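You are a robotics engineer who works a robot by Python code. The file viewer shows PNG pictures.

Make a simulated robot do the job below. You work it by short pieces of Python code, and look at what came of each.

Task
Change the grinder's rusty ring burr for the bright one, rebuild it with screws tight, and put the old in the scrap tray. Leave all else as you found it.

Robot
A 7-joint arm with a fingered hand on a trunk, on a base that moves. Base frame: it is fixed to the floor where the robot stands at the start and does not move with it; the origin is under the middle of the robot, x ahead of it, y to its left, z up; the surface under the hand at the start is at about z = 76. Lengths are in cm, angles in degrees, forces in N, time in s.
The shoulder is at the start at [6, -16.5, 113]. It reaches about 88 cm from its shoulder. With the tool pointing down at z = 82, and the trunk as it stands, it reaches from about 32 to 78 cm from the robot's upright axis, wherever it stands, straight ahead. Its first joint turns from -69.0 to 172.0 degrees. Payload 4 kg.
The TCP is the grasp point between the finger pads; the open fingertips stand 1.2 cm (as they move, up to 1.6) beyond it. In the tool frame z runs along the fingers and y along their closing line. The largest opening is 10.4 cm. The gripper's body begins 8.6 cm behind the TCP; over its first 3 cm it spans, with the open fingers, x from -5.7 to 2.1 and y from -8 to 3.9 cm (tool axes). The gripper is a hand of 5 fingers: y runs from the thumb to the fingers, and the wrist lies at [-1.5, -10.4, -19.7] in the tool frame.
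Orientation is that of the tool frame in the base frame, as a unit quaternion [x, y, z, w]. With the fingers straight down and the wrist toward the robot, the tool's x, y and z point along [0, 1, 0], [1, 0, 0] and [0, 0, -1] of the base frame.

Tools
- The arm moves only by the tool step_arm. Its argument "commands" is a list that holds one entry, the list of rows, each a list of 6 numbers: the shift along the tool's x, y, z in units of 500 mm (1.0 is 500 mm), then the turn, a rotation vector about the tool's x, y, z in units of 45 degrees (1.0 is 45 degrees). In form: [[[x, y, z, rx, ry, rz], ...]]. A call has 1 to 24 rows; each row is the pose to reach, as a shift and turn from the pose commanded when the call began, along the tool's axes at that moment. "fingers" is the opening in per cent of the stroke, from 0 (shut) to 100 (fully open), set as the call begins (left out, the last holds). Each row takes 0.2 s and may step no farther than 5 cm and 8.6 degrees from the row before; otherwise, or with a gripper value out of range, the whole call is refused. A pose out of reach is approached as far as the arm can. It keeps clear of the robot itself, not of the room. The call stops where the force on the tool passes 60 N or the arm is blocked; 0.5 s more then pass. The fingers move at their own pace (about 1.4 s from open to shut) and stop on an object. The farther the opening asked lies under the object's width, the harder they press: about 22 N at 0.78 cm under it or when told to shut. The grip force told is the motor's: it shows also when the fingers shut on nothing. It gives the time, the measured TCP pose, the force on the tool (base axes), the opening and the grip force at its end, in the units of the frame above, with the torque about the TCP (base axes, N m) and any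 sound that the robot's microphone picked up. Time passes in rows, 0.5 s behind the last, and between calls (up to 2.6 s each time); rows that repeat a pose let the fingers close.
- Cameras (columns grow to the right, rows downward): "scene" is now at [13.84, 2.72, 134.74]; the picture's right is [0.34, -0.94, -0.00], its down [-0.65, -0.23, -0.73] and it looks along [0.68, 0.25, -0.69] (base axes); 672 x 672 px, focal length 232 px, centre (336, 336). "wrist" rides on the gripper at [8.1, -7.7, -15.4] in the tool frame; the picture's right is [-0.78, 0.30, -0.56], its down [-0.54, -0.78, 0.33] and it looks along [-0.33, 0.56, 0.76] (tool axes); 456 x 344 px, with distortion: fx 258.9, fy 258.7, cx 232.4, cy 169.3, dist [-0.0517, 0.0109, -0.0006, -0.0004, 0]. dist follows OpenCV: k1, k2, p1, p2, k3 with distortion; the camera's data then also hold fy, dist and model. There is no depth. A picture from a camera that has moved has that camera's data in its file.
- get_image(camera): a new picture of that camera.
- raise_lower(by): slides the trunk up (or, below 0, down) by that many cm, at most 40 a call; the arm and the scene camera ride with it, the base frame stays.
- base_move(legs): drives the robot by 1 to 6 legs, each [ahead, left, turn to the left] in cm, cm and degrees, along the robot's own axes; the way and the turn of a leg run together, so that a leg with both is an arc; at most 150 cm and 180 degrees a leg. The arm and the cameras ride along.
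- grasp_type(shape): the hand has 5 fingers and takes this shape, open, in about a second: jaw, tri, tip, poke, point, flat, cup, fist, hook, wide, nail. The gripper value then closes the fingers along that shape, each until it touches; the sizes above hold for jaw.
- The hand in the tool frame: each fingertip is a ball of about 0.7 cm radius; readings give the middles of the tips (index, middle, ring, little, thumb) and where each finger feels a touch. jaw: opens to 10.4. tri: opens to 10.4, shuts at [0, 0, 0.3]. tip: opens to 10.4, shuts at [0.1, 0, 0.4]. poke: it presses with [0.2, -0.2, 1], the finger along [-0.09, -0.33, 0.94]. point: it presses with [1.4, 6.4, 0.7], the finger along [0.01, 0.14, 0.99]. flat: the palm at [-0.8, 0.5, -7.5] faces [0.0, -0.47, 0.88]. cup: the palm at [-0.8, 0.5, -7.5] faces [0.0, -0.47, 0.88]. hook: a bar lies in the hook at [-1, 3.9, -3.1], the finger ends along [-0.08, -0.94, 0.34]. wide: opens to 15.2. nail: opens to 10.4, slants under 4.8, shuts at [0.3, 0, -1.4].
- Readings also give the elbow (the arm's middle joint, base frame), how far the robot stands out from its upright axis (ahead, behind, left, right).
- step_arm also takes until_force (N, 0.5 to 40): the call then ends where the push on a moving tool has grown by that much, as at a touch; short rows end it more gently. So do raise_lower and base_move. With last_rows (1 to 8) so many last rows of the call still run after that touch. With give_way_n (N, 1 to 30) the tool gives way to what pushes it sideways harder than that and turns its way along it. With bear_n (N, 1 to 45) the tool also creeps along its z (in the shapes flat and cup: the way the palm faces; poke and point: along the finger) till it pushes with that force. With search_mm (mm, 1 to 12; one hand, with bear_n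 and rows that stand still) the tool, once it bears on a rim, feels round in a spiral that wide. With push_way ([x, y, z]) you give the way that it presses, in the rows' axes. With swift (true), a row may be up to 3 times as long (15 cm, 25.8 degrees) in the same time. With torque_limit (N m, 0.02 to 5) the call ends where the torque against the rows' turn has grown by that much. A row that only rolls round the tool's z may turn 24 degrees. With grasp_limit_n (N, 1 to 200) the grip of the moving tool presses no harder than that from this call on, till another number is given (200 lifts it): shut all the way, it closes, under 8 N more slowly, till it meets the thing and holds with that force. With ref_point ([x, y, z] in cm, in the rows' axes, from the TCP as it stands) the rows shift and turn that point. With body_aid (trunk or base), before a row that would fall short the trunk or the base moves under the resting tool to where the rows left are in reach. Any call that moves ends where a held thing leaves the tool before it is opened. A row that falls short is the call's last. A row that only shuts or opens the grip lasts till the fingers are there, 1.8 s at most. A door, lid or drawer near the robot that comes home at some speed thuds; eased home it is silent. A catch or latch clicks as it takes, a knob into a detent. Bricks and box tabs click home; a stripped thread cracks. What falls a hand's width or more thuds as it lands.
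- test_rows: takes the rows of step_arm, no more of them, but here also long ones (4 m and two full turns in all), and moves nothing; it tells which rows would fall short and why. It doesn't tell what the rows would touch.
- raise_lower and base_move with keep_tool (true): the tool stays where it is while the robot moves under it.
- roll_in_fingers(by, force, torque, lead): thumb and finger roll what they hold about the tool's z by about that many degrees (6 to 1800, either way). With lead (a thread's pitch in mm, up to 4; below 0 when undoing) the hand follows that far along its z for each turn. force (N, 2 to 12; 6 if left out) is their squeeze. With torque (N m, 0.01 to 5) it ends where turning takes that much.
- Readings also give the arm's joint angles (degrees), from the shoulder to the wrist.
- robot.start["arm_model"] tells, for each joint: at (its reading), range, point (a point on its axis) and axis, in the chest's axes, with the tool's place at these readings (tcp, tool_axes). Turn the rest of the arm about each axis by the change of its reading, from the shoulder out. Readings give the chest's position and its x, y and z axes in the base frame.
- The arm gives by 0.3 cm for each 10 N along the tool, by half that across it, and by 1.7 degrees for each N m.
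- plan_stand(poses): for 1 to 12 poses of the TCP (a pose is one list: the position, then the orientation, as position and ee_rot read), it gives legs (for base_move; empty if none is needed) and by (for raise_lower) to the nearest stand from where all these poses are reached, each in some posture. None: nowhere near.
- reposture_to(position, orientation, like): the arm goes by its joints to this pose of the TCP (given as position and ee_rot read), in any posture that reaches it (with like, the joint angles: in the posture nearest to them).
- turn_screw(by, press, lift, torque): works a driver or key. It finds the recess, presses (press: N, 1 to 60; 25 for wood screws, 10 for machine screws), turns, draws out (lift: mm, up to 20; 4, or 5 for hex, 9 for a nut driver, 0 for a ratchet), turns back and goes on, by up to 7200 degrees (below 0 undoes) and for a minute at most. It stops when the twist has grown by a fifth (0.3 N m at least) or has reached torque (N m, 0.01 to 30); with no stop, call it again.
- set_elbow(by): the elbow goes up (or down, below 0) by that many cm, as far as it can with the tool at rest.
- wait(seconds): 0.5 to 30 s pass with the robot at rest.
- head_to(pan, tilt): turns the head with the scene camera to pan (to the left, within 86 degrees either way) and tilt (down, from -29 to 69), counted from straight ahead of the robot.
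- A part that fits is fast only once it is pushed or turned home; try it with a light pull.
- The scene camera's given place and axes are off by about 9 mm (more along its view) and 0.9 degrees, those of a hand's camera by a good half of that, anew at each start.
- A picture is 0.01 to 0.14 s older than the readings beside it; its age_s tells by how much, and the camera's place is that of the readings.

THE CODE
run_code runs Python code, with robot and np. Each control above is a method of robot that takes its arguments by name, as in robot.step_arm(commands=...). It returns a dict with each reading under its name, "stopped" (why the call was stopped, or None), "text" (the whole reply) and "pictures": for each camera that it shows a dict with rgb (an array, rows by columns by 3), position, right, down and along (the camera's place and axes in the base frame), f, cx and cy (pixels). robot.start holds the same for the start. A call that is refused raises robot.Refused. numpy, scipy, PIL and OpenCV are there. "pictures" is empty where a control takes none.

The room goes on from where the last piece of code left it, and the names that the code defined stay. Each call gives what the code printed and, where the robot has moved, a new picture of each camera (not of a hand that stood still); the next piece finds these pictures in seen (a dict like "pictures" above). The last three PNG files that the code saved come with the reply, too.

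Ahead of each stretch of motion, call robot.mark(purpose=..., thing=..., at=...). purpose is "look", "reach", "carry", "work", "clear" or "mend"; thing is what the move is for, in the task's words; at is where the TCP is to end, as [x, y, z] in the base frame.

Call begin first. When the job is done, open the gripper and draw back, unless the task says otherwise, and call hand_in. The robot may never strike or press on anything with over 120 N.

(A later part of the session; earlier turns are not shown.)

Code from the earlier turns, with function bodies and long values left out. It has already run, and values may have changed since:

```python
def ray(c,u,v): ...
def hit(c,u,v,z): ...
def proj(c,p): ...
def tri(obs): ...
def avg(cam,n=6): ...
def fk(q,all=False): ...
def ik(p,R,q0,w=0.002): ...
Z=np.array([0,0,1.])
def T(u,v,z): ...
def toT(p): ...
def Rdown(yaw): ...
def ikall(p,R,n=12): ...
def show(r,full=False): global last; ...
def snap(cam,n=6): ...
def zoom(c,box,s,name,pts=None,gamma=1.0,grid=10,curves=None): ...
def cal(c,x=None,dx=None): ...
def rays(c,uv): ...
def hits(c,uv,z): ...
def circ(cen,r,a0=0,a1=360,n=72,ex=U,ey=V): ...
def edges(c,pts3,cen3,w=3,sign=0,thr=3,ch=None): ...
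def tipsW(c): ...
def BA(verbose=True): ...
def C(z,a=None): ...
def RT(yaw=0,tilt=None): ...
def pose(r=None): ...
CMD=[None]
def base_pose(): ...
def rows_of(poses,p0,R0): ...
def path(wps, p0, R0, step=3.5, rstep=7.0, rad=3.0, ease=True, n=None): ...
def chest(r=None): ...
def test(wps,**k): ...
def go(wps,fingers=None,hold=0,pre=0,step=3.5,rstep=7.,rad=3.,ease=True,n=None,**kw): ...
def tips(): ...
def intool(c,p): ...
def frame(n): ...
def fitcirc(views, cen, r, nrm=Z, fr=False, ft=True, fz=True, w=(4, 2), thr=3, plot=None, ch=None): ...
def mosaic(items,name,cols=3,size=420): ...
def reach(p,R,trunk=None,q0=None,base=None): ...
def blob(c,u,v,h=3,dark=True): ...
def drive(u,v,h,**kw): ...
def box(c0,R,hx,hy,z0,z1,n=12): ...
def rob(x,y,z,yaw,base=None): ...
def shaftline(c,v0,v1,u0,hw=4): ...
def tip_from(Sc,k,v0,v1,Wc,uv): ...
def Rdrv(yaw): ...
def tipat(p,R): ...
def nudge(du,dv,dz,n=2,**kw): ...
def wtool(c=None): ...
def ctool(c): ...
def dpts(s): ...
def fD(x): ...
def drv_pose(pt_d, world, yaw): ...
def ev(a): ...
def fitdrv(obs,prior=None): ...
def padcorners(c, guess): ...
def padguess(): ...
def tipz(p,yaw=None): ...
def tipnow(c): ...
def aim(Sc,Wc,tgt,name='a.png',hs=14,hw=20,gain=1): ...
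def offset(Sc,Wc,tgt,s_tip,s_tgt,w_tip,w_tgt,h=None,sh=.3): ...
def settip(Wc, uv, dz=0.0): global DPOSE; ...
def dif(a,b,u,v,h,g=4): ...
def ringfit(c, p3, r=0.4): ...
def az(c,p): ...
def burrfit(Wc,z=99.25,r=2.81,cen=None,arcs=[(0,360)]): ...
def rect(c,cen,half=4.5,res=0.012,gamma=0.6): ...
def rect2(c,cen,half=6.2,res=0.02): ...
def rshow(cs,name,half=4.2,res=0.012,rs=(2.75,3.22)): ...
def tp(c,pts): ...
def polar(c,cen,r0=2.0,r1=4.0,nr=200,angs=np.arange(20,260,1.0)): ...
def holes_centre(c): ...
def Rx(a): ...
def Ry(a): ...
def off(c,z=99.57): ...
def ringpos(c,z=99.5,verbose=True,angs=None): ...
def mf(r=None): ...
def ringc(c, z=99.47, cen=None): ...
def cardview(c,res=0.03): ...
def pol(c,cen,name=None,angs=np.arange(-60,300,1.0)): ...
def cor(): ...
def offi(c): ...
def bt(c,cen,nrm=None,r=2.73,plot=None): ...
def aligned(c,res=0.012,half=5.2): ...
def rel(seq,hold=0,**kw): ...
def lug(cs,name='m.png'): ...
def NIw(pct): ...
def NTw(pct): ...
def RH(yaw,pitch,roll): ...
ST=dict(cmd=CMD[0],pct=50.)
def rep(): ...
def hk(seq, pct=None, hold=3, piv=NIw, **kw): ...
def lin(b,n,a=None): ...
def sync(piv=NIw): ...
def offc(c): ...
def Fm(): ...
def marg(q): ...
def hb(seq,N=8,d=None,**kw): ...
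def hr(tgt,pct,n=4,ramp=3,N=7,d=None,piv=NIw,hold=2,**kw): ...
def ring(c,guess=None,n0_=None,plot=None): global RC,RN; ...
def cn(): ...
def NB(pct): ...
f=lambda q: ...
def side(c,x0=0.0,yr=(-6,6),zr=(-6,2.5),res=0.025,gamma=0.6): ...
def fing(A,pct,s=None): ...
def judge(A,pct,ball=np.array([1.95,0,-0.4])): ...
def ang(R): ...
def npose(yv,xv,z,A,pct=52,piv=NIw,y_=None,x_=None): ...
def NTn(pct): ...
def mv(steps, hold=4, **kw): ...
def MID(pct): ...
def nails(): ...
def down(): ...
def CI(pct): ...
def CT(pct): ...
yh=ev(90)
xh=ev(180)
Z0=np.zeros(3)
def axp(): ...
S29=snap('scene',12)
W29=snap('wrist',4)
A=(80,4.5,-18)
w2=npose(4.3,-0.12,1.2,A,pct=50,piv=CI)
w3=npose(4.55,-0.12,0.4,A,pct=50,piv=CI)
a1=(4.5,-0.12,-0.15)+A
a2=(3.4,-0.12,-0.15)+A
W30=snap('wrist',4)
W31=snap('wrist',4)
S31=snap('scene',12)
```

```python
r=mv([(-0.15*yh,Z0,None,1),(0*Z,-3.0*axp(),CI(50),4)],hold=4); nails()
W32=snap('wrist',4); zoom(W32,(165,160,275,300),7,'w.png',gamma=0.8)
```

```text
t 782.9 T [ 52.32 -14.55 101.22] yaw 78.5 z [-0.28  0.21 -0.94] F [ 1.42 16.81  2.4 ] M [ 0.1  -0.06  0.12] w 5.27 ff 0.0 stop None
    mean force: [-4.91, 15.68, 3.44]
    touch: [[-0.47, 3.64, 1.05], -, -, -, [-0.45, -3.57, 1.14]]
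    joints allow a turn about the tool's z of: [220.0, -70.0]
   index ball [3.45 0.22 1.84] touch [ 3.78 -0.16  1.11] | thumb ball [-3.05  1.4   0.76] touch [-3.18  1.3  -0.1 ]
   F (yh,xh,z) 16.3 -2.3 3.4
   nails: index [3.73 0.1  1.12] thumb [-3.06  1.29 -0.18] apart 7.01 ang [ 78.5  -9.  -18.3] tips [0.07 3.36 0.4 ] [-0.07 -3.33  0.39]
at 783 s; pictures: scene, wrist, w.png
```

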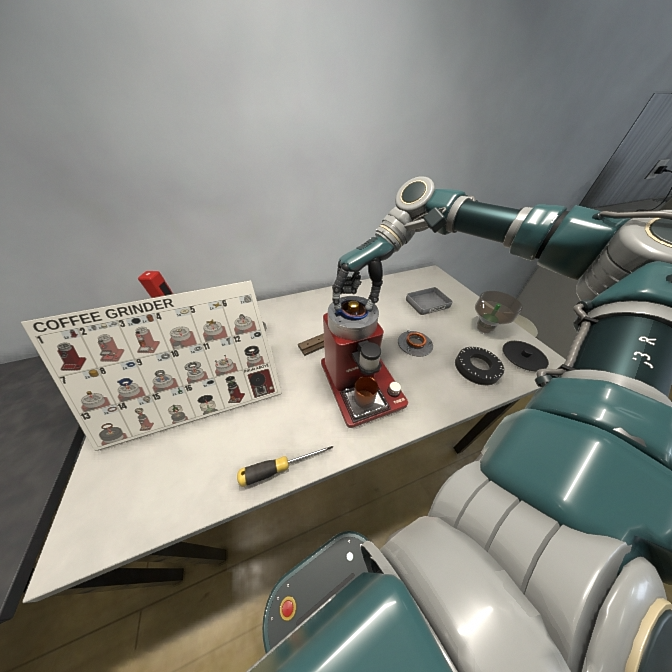

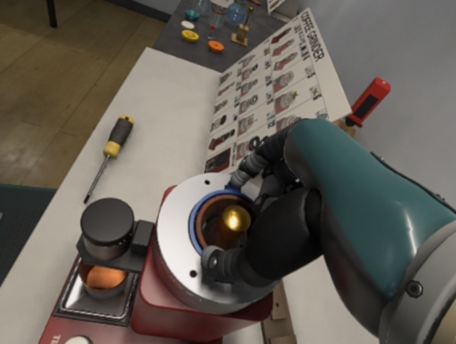

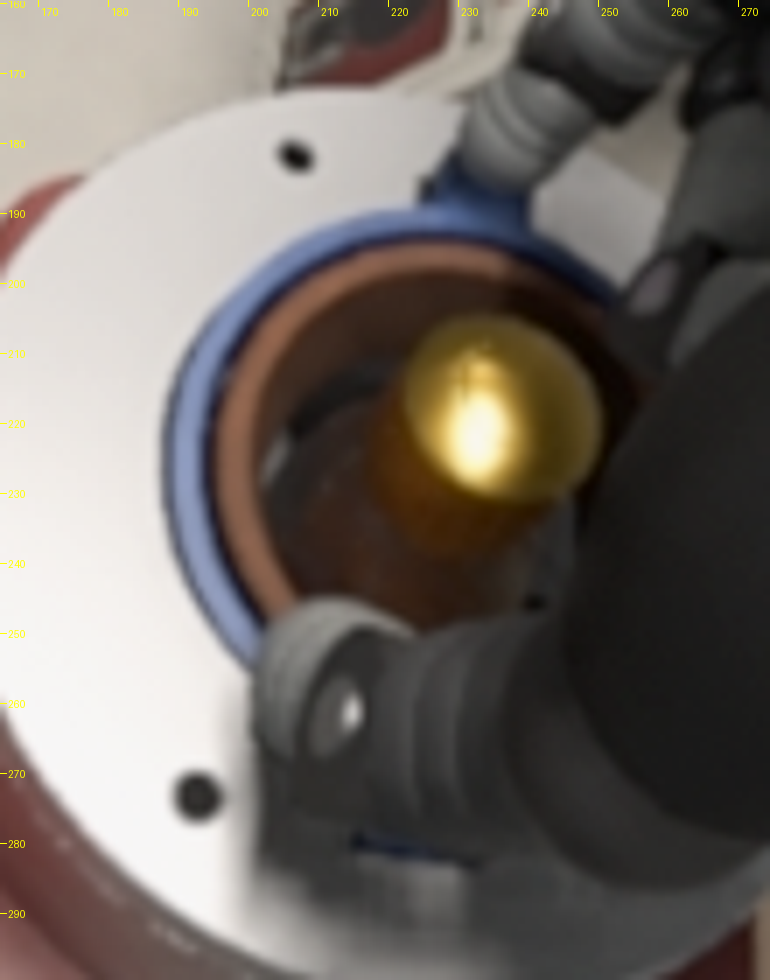

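```python
r=mv([(0.38*yh+0.1*Z+0.08*xh,Z0,None,5)],hold=4); nails()
```

```text
t 785.2 T [ 52.11 -14.8  101.31] yaw 78.0 z [-0.28  0.2  -0.94] F [0.23 7.74 2.3 ] M [ 0.01 -0.    0.04] w 4.04 ff 0.1 stop None
    mean force: [-2.52, 12.19, 2.84]
    touch: [[-0.16, 1.03, -0.11], -, -, -, [-0.42, -3.1, 1.11]]
    joints allow a turn about the tool's z of: [220.0, -70.0]
   index ball [1.25 0.74 1.94] touch [0.8  0.52 1.97] | thumb ball [-2.98  1.65  1.07] touch [-2.99  1.47  0.13]
   F (yh,xh,z) 12.1 -2.9 2.8
   nails: index [1.52 0.62 1.21] thumb [-3.    1.54  0.12] apart 4.74 ang [ 78.   -8.5 -18.5] tips [0.1  1.42 0.07] [ 0.04 -2.99  0.28]
at 786 s; pictures: scene, wrist
```

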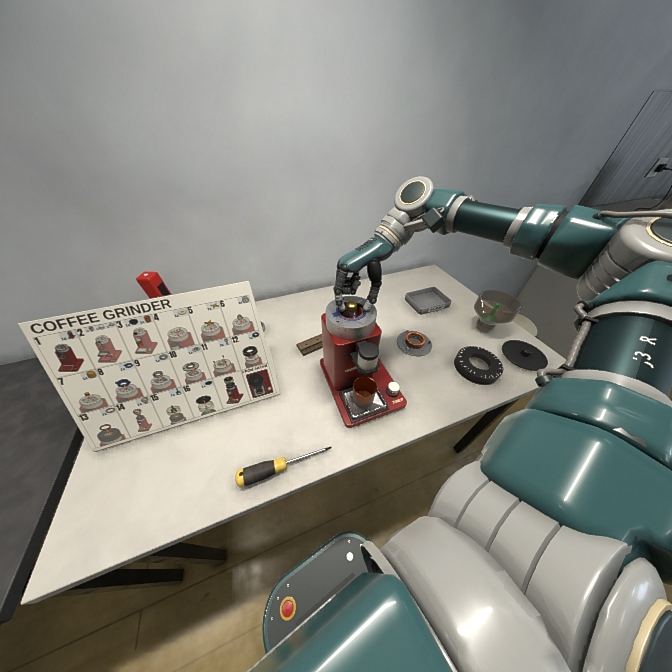

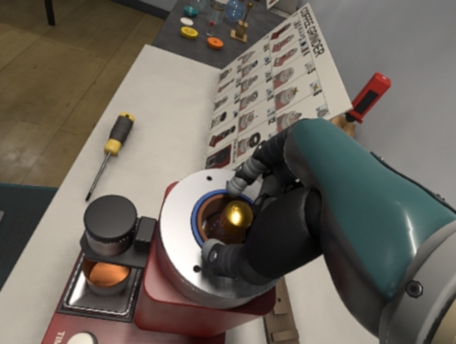

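```python
A=(89,4.5,-18); ST['pct']=53.3; CMD[0]=None
p0,R0=pose()
w1=(p0+[0,0,0.7]+0.4*yh,R0); w3=npose(4.55,-0.05,0.4,A,pct=53.3,piv=CI)
robot.mark(purpose='mend',thing='burr carrier lug',at=list(map(float,w3[0])))
r=go([w1,w3],step=0.6,rstep=4,rad=0.4,fingers=53.3)
sync(CI); rep(); nails()
W33=snap('wrist',4); lug([W33])
```

```text
t 787.7 T [ 53.25 -13.73 101.3 ] yaw 88.9 z [-0.31 -0.07 -0.95] F [-0.79 -0.73 -0.1 ] M [ 0.01 -0.   -0.02] w 5.61 ff 0.0 stop None
    joints allow a turn about the tool's z of: [180.0, -60.0]
sync [  4.62  -0.24   0.32  88.85   4.77 -18.09] [ 4.8 18.1  0. ]
   index ball [ 4.37 -0.19  1.13] touch None | thumb ball [-2.69 -0.21  1.68] touch None
   nails: index [ 4.48 -0.26  0.35] thumb [-2.91 -0.32  0.77] apart 7.40 ang [ 88.9   4.8 -18.1] tips [-0.01  3.49  0.35] [-0.17 -3.59  0.33]
at 788 s; pictures: scene, wrist, m.png
```

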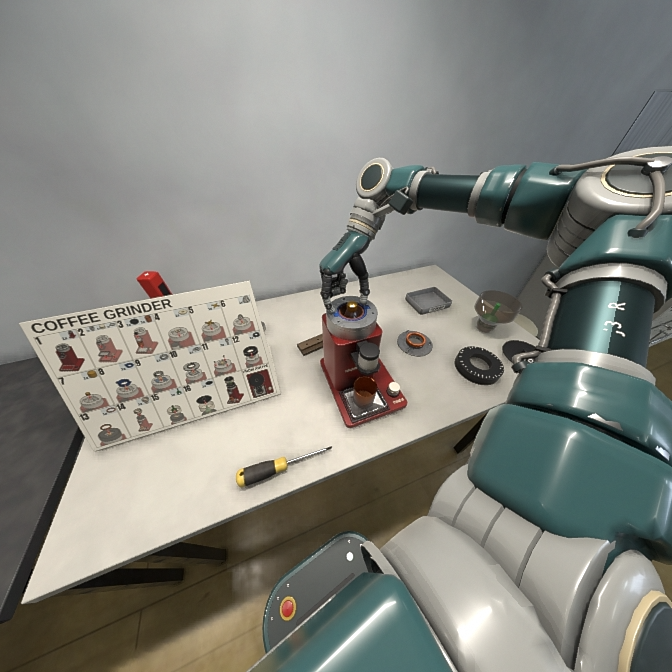

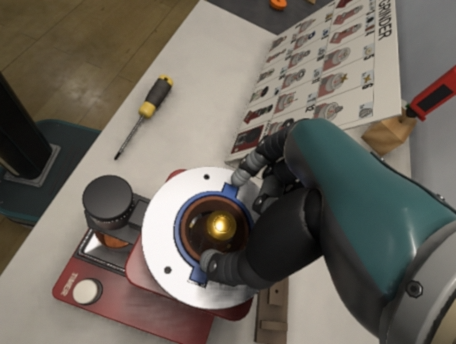

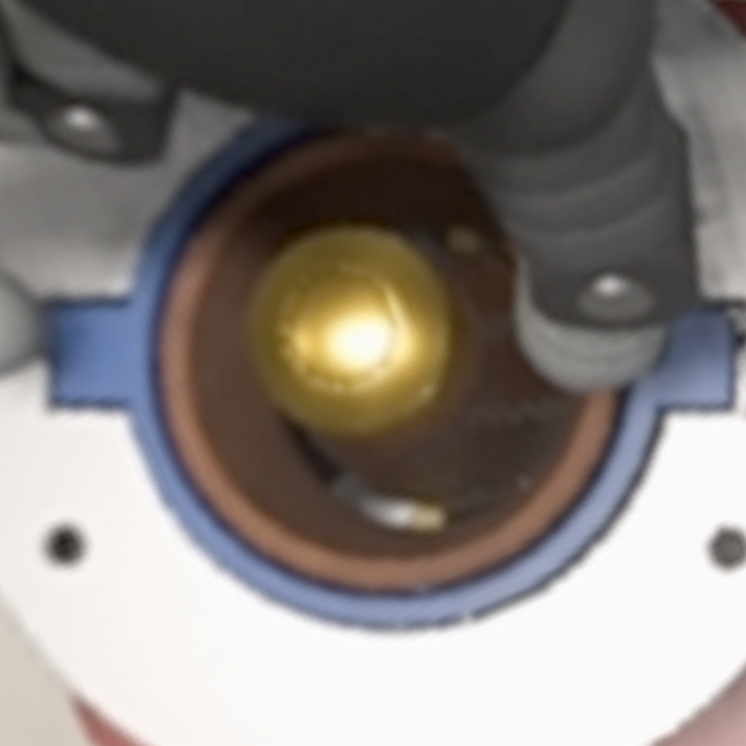

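```python
robot.mark(purpose='work',thing='burr carrier lug',at=list(map(float,npose(3.8,0.0,-0.1,A,pct=53.3,piv=CI)[0])))
a1=(4.55,0.05,-0.15)+A; a2=(3.4,0.05,-0.15)+A
r=hb(lin(a1,2)+[a1]*2+lin(a2,13,a=a1),N=8,d=np.array([0,0,-1.]),hold=4,piv=CI); nails()
W34=snap('wrist',4); lug([W33,W34])
```

```text
t 792.4 T [ 52.96 -14.63 100.76] yaw 89.4 z [-0.31 -0.06 -0.95] F [-0.71  7.63  7.1 ] M [ 0.39 -0.05  0.06] w 5.86 ff 0.0 stop None
    mean force: [-2.33, 5.07, 7.95]
    touch: [[-0.36, 3.77, 1.0], -, -, -, -]
    joints allow a turn about the tool's z of: [190.0, -60.0]
   index ball [3.61 0.13 0.63] touch [ 3.71 -0.   -0.09] | thumb ball [-3.59  0.18  1.14] touch None
   F (yh,xh,z) 5.6 -0.1 8.0
   nails: index [ 3.74  0.05 -0.14] thumb [-3.79  0.06  0.21] apart 7.54 ang [ 89.4   3.7 -17.9] tips [-0.02  3.62  0.36] [-0.03 -3.59  0.31]
at 792 s; pictures: scene, wrist, m.png
```

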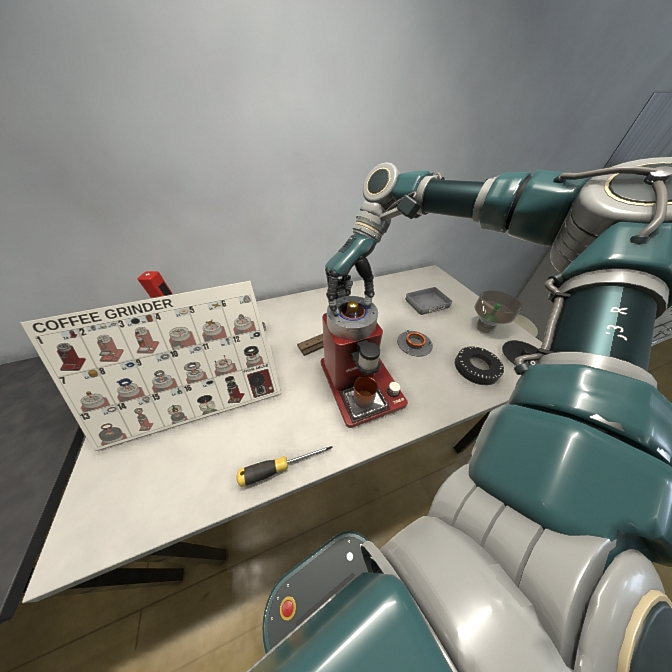

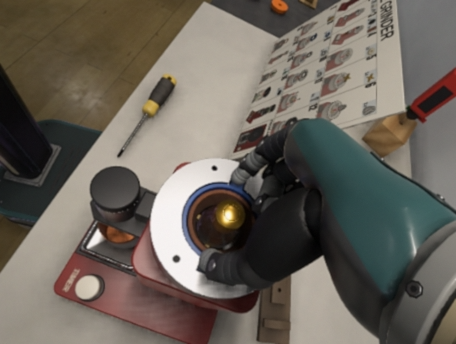

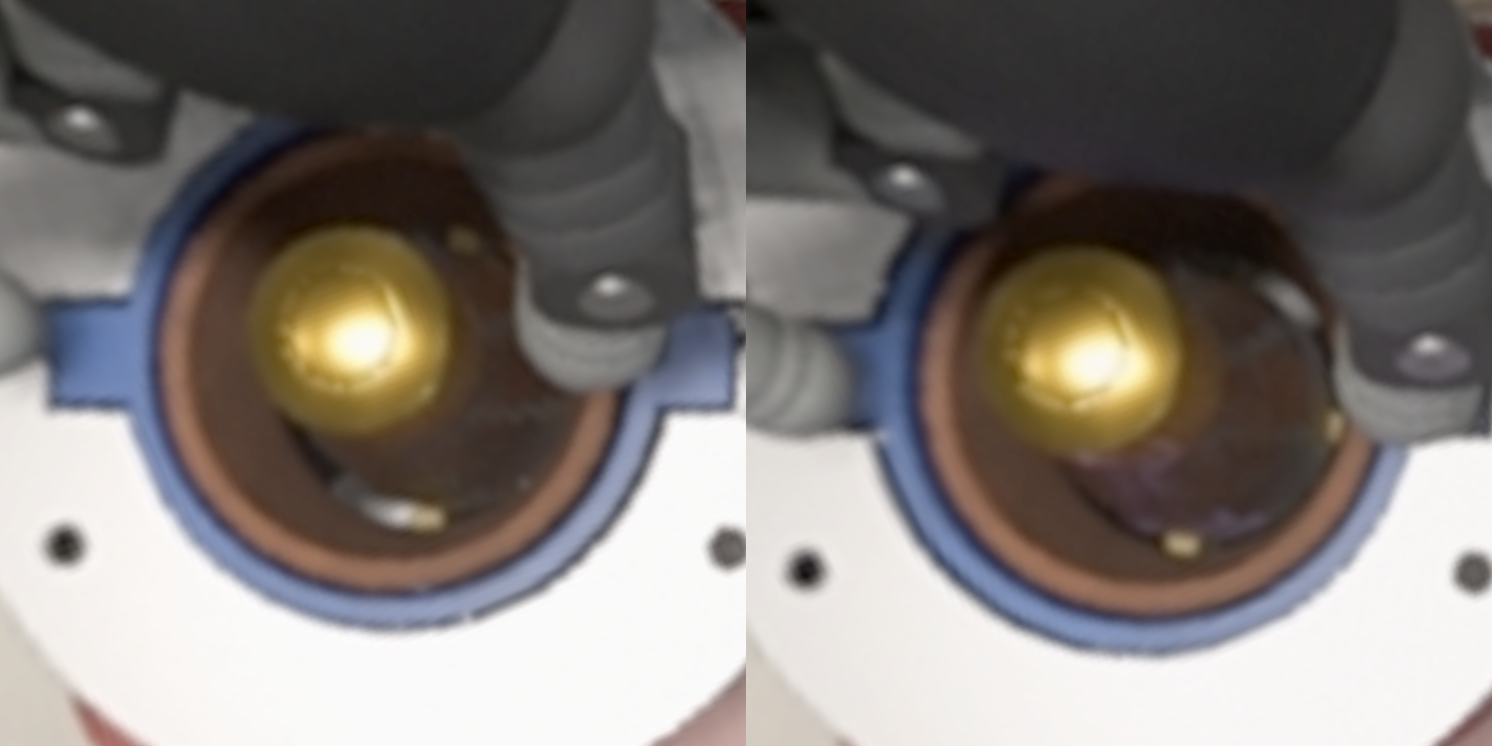

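```python
r=mv([(-0.1*yh+0.3*Z,Z0,None,2),(0.95*Z,-2*axp(),CI(53),6),(-0.38*xh,Z0,None,4)],hold=4); nails()
W35=snap('wrist',6); zoom(W35,(195,150,265,220),12,'w.png',gamma=0.7,grid=5)
S35=snap('scene',12); zoom(S35,(320,285,390,340),14,'s.png',gamma=0.9)
```

```text
t 795.8 T [ 53.18 -14.55 101.55] yaw 89.6 z [-0.31 -0.03 -0.95] F [-1.73 15.75  0.7 ] M [0.19 0.07 0.1 ] w 5.71 ff 0.1 stop None
    mean force: [-7.66, 11.36, 0.03]
    touch: [[-0.49, 3.8, 1.09], -, -, -, -]
    joints allow a turn about the tool's z of: [190.0, -50.0]
   index ball [ 3.7  -0.08  1.52] touch [ 3.85 -0.3   0.67] | thumb ball [-3.5  -0.06  1.83] touch None
   F (yh,xh,z) 13.5 2.1 0.0
   nails: index [ 3.85 -0.15  0.75] thumb [-3.68 -0.17  0.9 ] apart 7.53 ang [ 89.6   2.1 -18.1] tips [-0.02  3.62  0.36] [-0.03 -3.59  0.31]
at 796 s; pictures: scene, wrist, w.png, s.png
```

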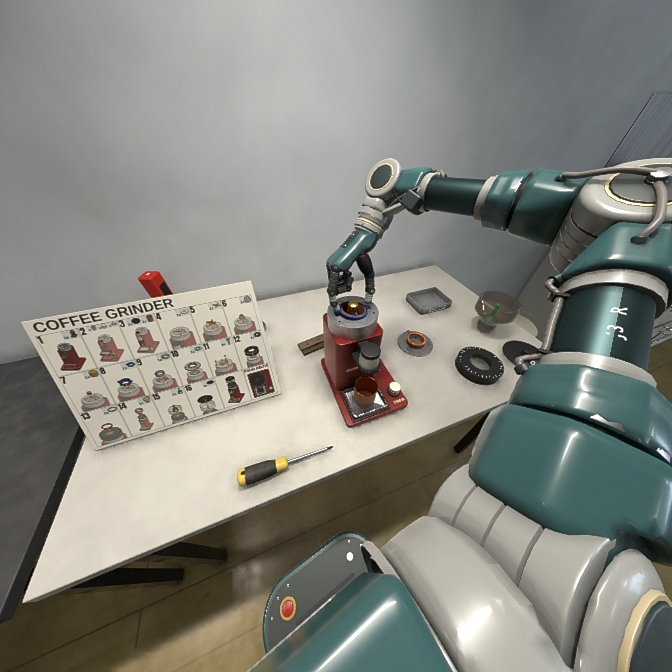

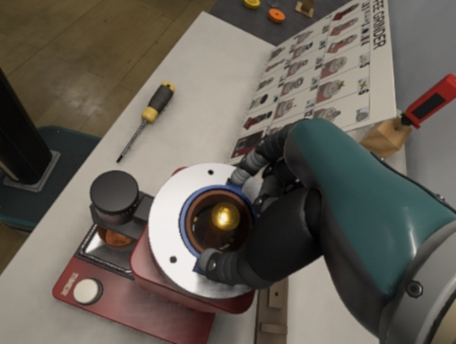

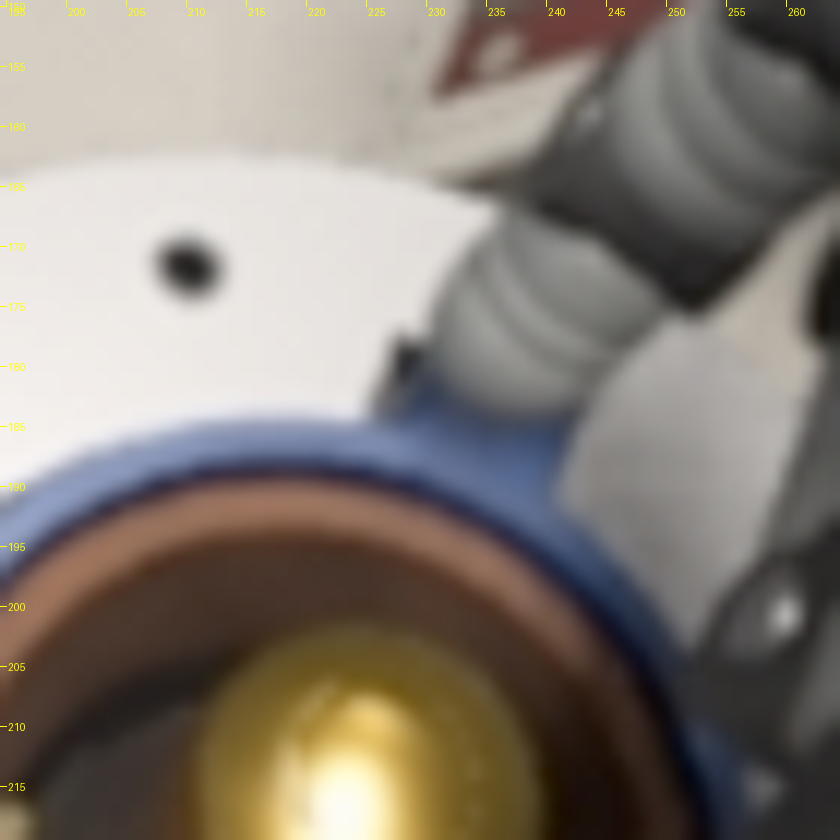

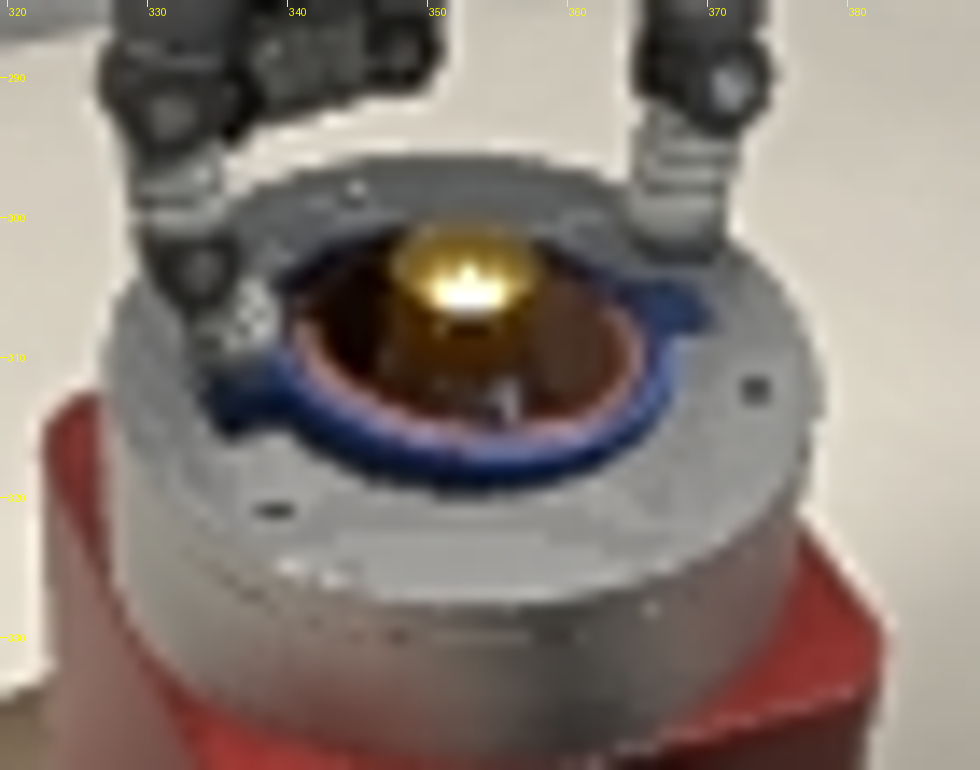

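```python
r=mv([(-0.07*xh,Z0,None,1),(-0.6*Z,1.0*axp(),CI(53),7)],hold=4); nails()
W36=snap('wrist',6); zoom(W36,(195,150,265,220),12,'w.png',gamma=0.7,grid=5)
S36=snap('scene',12); zoom(S36,(320,285,390,340),14,'s.png',gamma=0.9)
```

```text
t 798.3 T [ 53.23 -14.55 101.13] yaw 89.6 z [-0.31 -0.05 -0.95] F [-1.52 15.98 -0.9 ] M [ 0.19 -0.    0.11] w 5.61 ff 0.0 stop None
    mean force: [-9.47, 13.01, 0.64]
    touch: [[-0.69, 3.87, 0.97], -, -, -, -]
    joints allow a turn about the tool's z of: [190.0, -60.0]
   index ball [ 3.59 -0.16  1.01] touch [ 3.9  -0.58  0.24] | thumb ball [-3.5  -0.11  1.47] touch None
   F (yh,xh,z) 15.8 3.0 0.6
   nails: index [ 3.73 -0.23  0.25] thumb [-3.69 -0.22  0.54] apart 7.43 ang [ 89.6   3.  -17.9] tips [-0.06  3.52  0.38] [-0.03 -3.59  0.31]
at 798 s; pictures: scene, wrist, w.png, s.png
```

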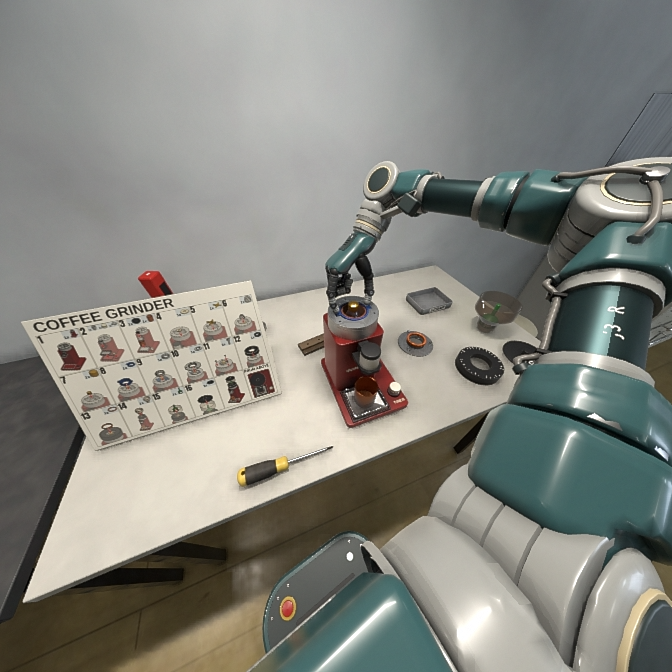

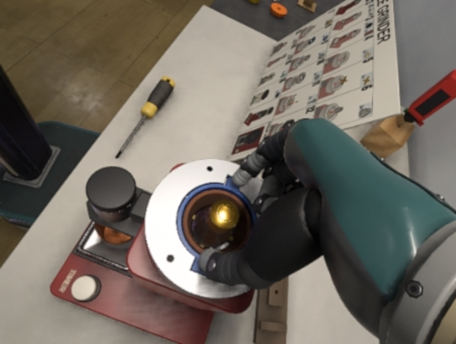

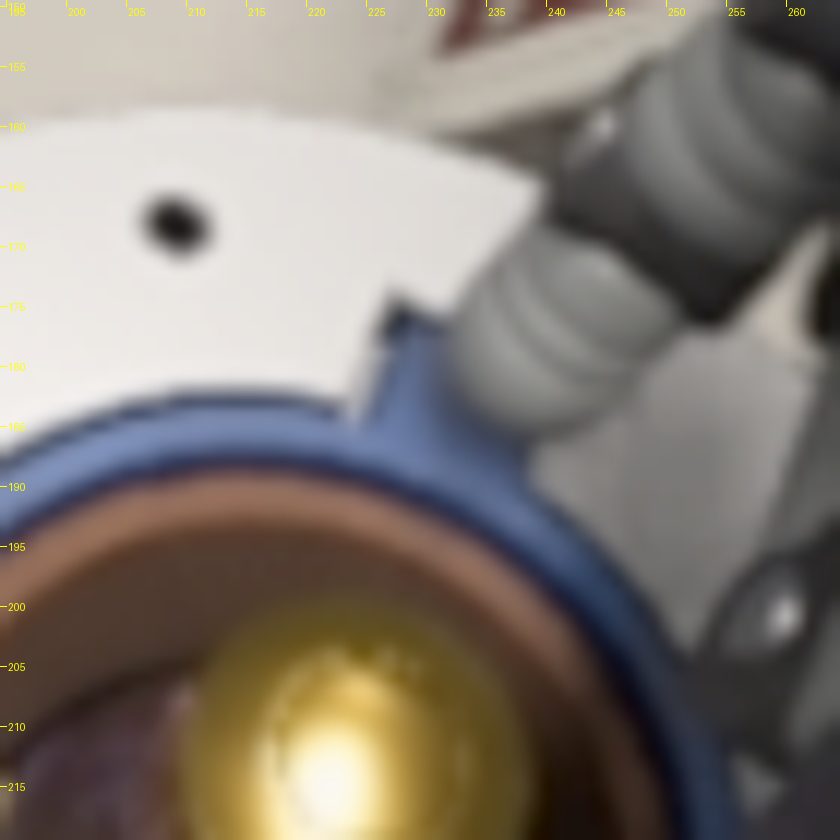

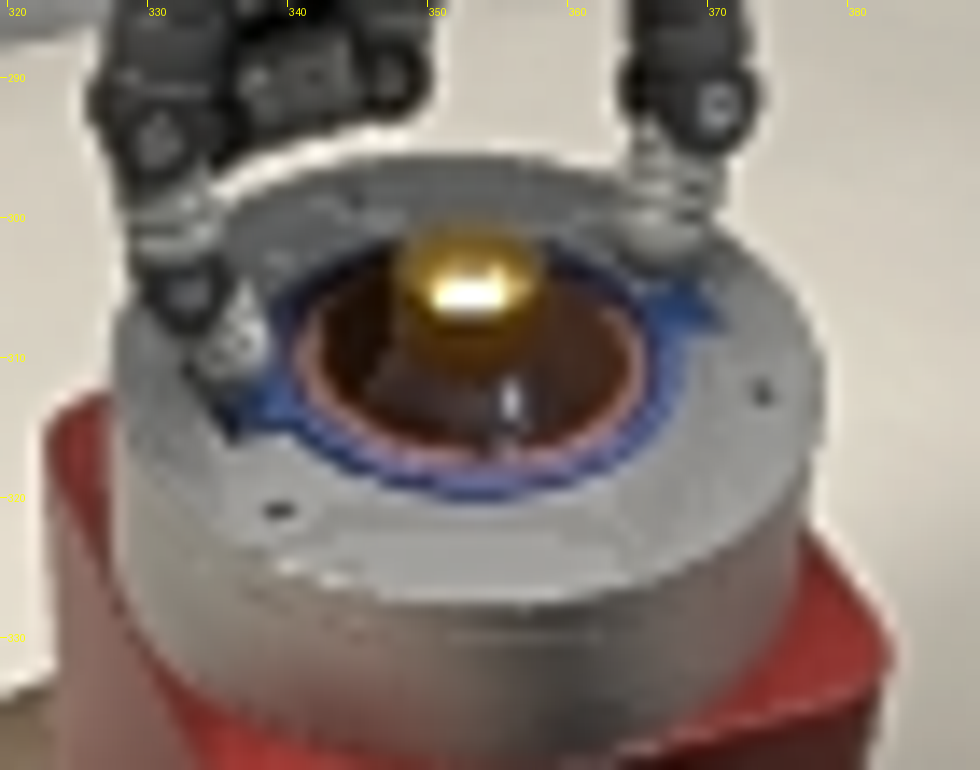

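```python
robot.mark(purpose='mend',thing='burr carrier',at=list(map(float,pose()[0]+0.9*xh+0.3*Z)))
r=mv([(0.2*xh+0.12*yh-0.45*Z,1.5*axp(),CI(53),3),(0.4*xh-0.2*Z,Z0,None,5)],hold=4,bear_n=8,push_way=down()); nails()
W37=snap('wrist',4); zoom(W37,(195,150,265,220),12,'w.png',gamma=0.7,grid=5)
```

```text
t 801.0 T [ 53.13 -14.33 100.86] yaw 88.6 z [-0.3  -0.05 -0.95] F [ 8.52 13.12  7.6 ] M [ 0.45 -0.15 -0.22] w 5.49 ff 0.0 stop None
    mean force: [0.31, 16.07, 7.84]
    touch: [[-0.47, 3.57, 0.95], -, -, -, -]
    joints allow a turn about the tool's z of: [190.0, -60.0]
   index ball [ 3.64 -0.07  0.71] touch [ 3.81 -0.35  0.05] | thumb ball [-3.28  0.05  1.23] touch None
   F (yh,xh,z) 14.4 -7.1 7.8
   nails: index [ 3.77 -0.15 -0.06] thumb [-3.48 -0.07  0.31] apart 7.26 ang [ 88.6   3.5 -17.4] tips [-0.01  3.35  0.41] [-0.03 -3.59  0.31]
at 801 s; pictures: scene, wrist, w.png
```

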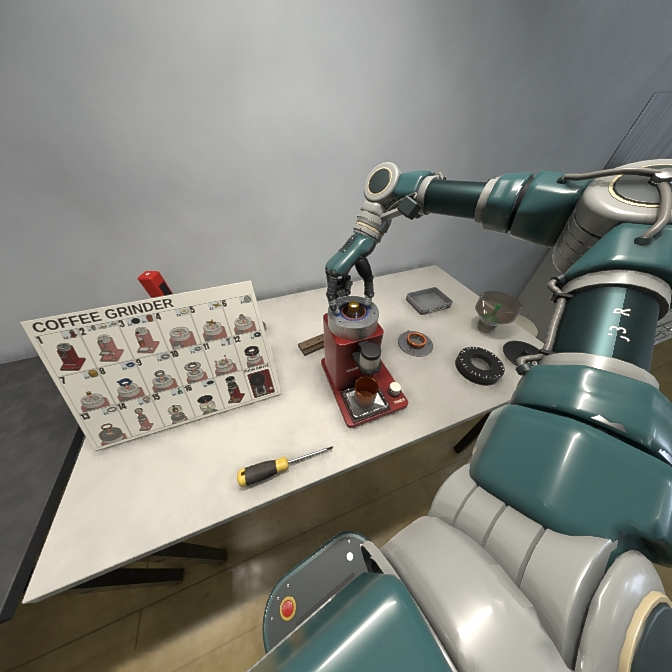

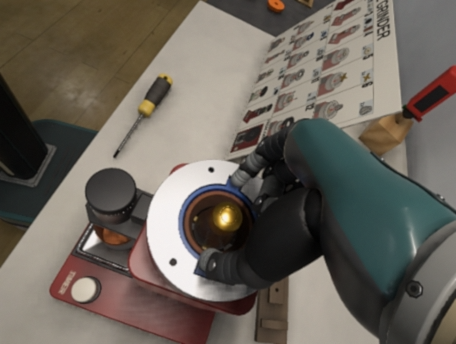

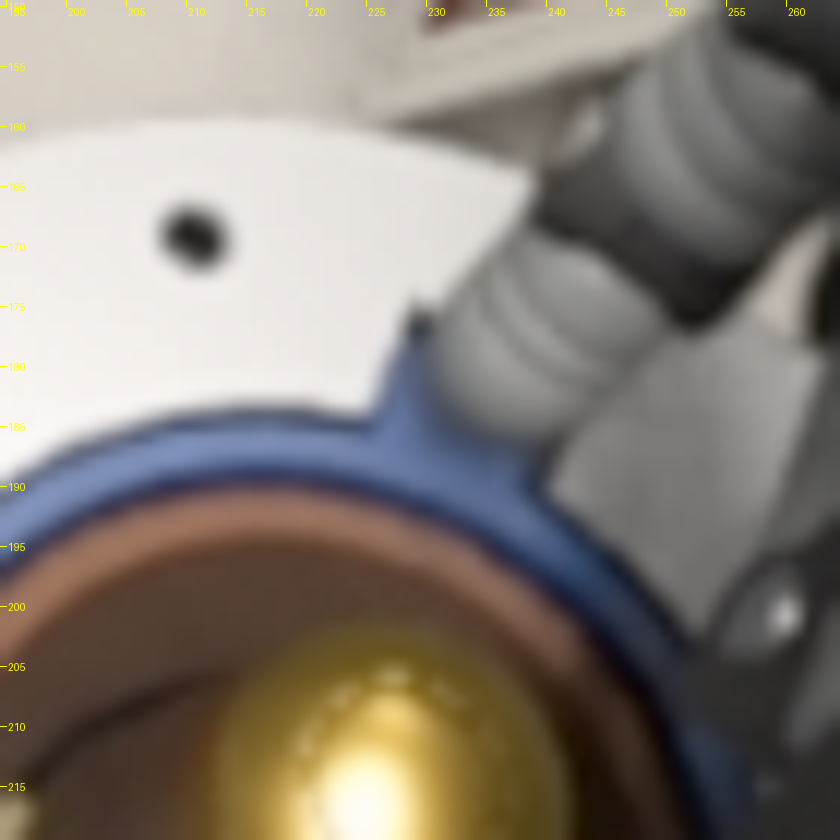

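```python
r=mv([(0.3*xh,Z0,None,3),(0*xh,Z0,None,2),(-0.3*xh,Z0,None,2)],hold=3); nails()
r=mv([(0.3*Z-0.03*xh,Z0,None,2),(0.92*Z,-11.0*Z,CI(52),6),(0*Z,-7.5*np.cross(-ev(78),Z),CI(52),5)],hold=4); nails()
W38=snap('wrist',4); zoom(W38,(165,160,275,300),7,'w.png',gamma=0.8)
S38=snap('scene',12); zoom(S38,(320,285,390,340),14,'s.png',gamma=0.9)
```

```text
t 803.1 T [ 53.07 -14.36 100.8 ] yaw 88.6 z [-0.3  -0.06 -0.95] F [ 6.38 12.8   6.8 ] M [ 0.42 -0.11 -0.18] w 5.63 ff 0.0 stop None
    mean force: [0.12, 14.28, 8.25]
    touch: [[-0.37, 3.69, 1.08], -, -, -, -]
    joints allow a turn about the tool's z of: [190.0, -60.0]
   index ball [3.78 0.07 0.71] touch [ 3.9  -0.16 -0.13] | thumb ball [-3.31  0.11  1.18] touch None
   F (yh,xh,z) 12.9 -6.2 8.2
   nails: index [ 3.91 -0.01 -0.06] thumb [-3.51 -0.02  0.26] apart 7.43 ang [ 88.6   3.7 -17.5] tips [0.09 3.51 0.36] [-0.03 -3.59  0.31]
t 806.6 T [ 52.08 -15.03 101.05] yaw 78.1 z [-0.29  0.1  -0.95] F [-0.22 -0.23  0.2 ] M [-0.02 -0.05  0.03] w 5.45 ff 0.1 stop None
    mean force: [-0.11, -0.26, 0.16]
    joints allow a turn about the tool's z of: [200.0, -70.0]
   index ball [3.09 0.35 1.25] touch None | thumb ball [-3.86  1.75  1.05] touch None
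   F (yh,xh,z) -0.2 0.2 0.2
   nails: index [3.29 0.23 0.5 ] thumb [-3.99  1.65  0.11] apart 7.43 ang [ 78.1  -2.3 -17.7] tips [0.01 3.51 0.41] [-0.03 -3.59  0.31]
at 807 s; pictures: scene, wrist, w.png, s.png
```

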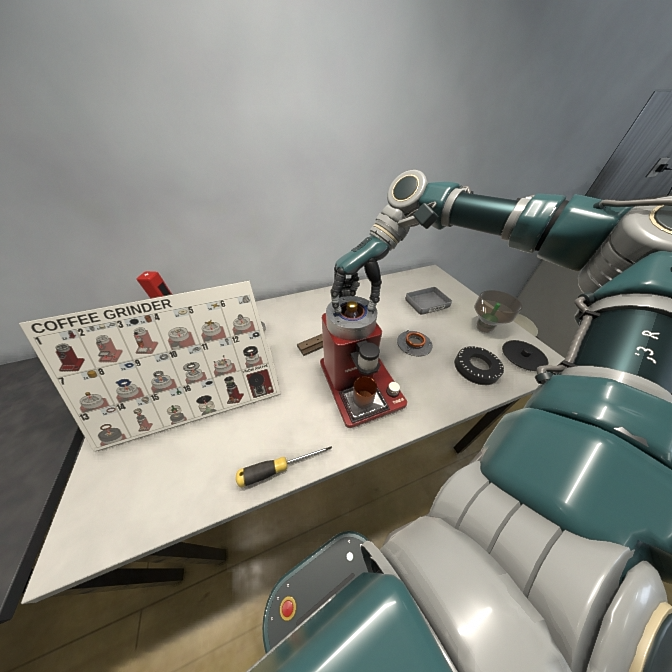

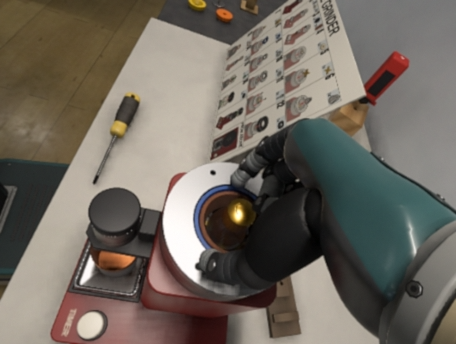

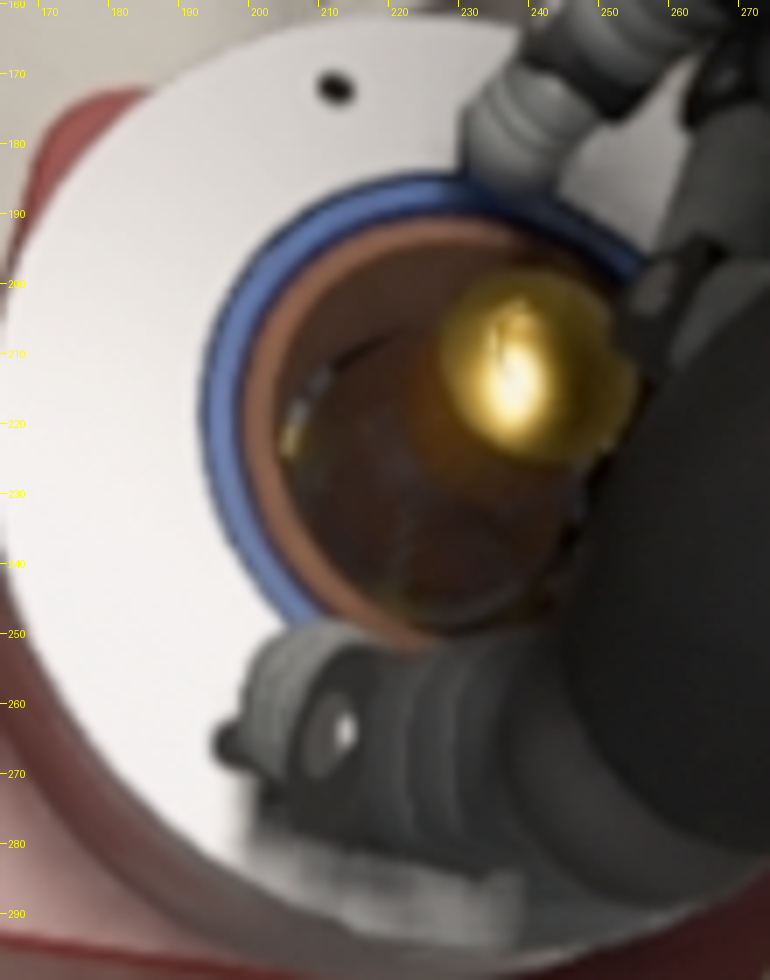

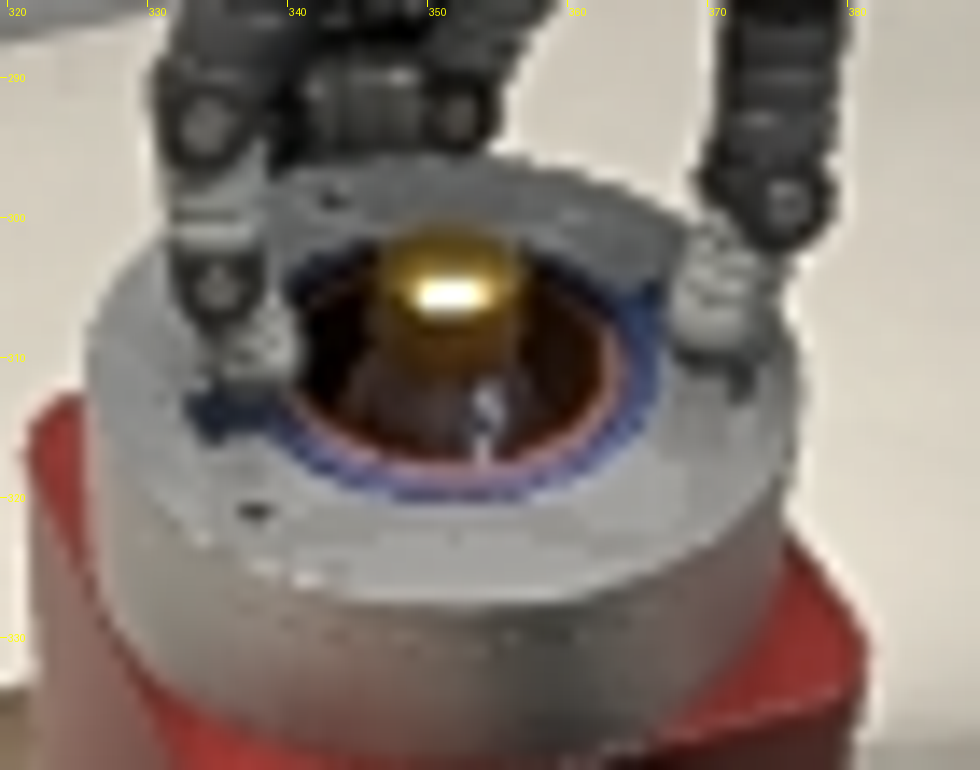

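```python
A=(89,4.5,-18); CMD[0]=None
w3=npose(4.5,0.05,0.4,A,pct=53.3,piv=CI)
robot.mark(purpose='mend',thing='burr carrier lug',at=list(map(float,w3[0])))
r=go([w3],step=0.5,rstep=4); sync(CI); nails()
a1=(4.5,0.05,-0.15)+A; a2=(3.45,0.05,-0.15)+A
r=hb(lin(a1,2)+[a1]*2+lin(a2,12,a=a1),N=8,d=np.array([0,0,-1.]),hold=4,piv=CI); nails()
F=Fm()
if F[0]>4.2 and abs(F[1])<1.6:
    r=mv([(-0.08*yh+0.3*Z,Z0,None,2),(0.95*Z,-2*axp(),CI(53),6)],hold=4); nails()
W39=snap('wrist',4); zoom(W39,(165,160,275,300),7,'w.png',gamma=0.8)
```

```text
t 808.1 T [ 52.86 -13.78 101.46] yaw 89.2 z [-0.32 -0.07 -0.95] F [-0.05  0.36  0.8 ] M [ 0.01 -0.04  0.  ] w 5.45 ff 0.1 stop None
    joints allow a turn about the tool's z of: [180.0, -60.0]
sync [  4.58   0.17   0.51  89.16   4.28 -18.48] [ 4.3 18.5  0. ]
   nails: index [4.46 0.19 0.49] thumb [-2.94  0.19  0.96] apart 7.41 ang [ 89.2   4.3 -18.5] tips [0.01 3.51 0.41] [-0.03 -3.59  0.31]
t 812.6 T [ 53.16 -14.6  100.78] yaw 89.1 z [-0.3  -0.05 -0.95] F [-0.04  5.99  7.2 ] M [ 0.37 -0.02 -0.03] w 5.68 ff 0.0 stop None
    mean force: [-1.13, 5.75, 7.09]
    touch: [[-0.45, 3.9, 0.96], -, -, -, -]
    joints allow a turn about the tool's z of: [190.0, -60.0]
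   index ball [ 3.66 -0.14  0.72] touch [ 3.88 -0.33 -0.06] | thumb ball [-3.55 -0.01  1.15] touch None
   F (yh,xh,z) 5.7 -1.4 7.1
   nails: index [ 3.79 -0.22 -0.05] thumb [-3.75 -0.13  0.23] apart 7.55 ang [ 89.1   3.6 -17.5] tips [-0.04  3.63  0.29] [-0.03 -3.59  0.31]
t 815.5 T [ 53.02 -14.55 101.48] yaw 89.1 z [-0.31 -0.03 -0.95] F [ 2.51 11.86 -0.3 ] M [ 0.18  0.01 -0.01] w 5.65 ff 0.1 stop None
    mean force: [-3.76, 11.58, 0.0]
    touch: [[-0.45, 3.83, 1.0], -, -, -, -]
    joints allow a turn about the tool's z of: [190.0, -60.0]
   index ball [3.7  0.01 1.4 ] touch [ 3.88 -0.17  0.7 ] | thumb ball [-3.5   0.14  1.76] touch None
   F (yh,xh,z) 12.1 -1.5 0.0
   nails: index [ 3.85 -0.06  0.64] thumb [-3.68  0.02  0.84] apart 7.53 ang [ 89.1   2.2 -17.8] tips [-0.07  3.62  0.39] [-0.03 -3.59  0.31]
at 816 s; pictures: scene, wrist, w.png
```

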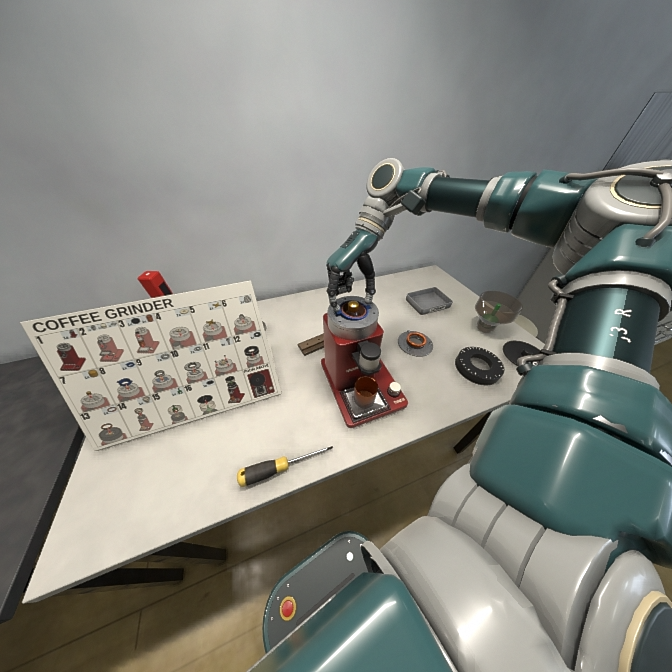

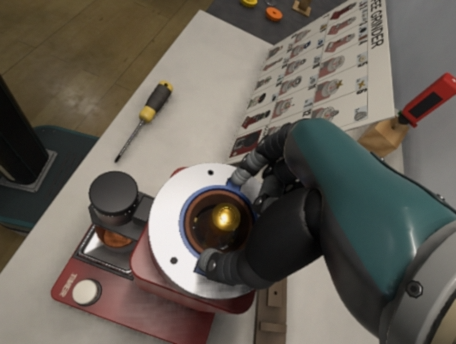

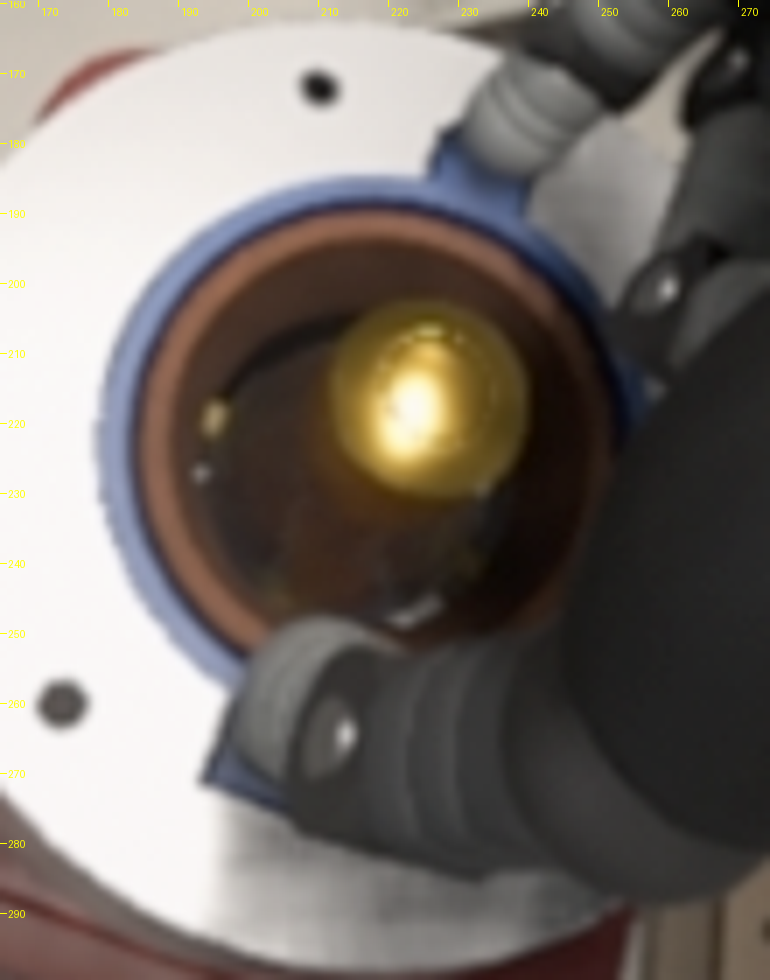

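```python
r=mv([(-0.27*xh+0.15*Z,Z0,None,3),(0*Z,-11.0*Z,CI(53),6),(0*Z,-5.0*np.cross(-ev(78),Z),CI(53),4)],hold=4); nails()
W40=snap('wrist',4); zoom(W40,(165,160,275,300),7,'w.png',gamma=0.8)
S40=snap('scene',12); zoom(S40,(320,285,390,340),14,'s.png',gamma=0.9)
```

```text
t 819.1 T [ 52.41 -14.53 101.5 ] yaw 78.3 z [-0.29  0.11 -0.95] F [-0.86 16.67  1.3 ] M [ 0.21 -0.03  0.19] w 5.61 ff 0.2 stop None
    mean force: [-7.05, 14.37, 1.09]
    touch: [[-0.59, 3.84, 1.02], -, -, -, -]
    joints allow a turn about the tool's z of: [200.0, -70.0]
   index ball [ 3.55 -0.04  1.78] touch [ 3.88 -0.41  1.  ] | thumb ball [-3.36  1.41  1.46] touch None
   F (yh,xh,z) 16.0 0.2 1.1
   nails: index [ 3.75 -0.16  1.03] thumb [-3.48  1.31  0.52] apart 7.40 ang [ 78.3  -3.  -18. ] tips [-0.07  3.48  0.35] [-0.03 -3.59  0.31]
at 819 s; pictures: scene, wrist, w.png, s.png
```

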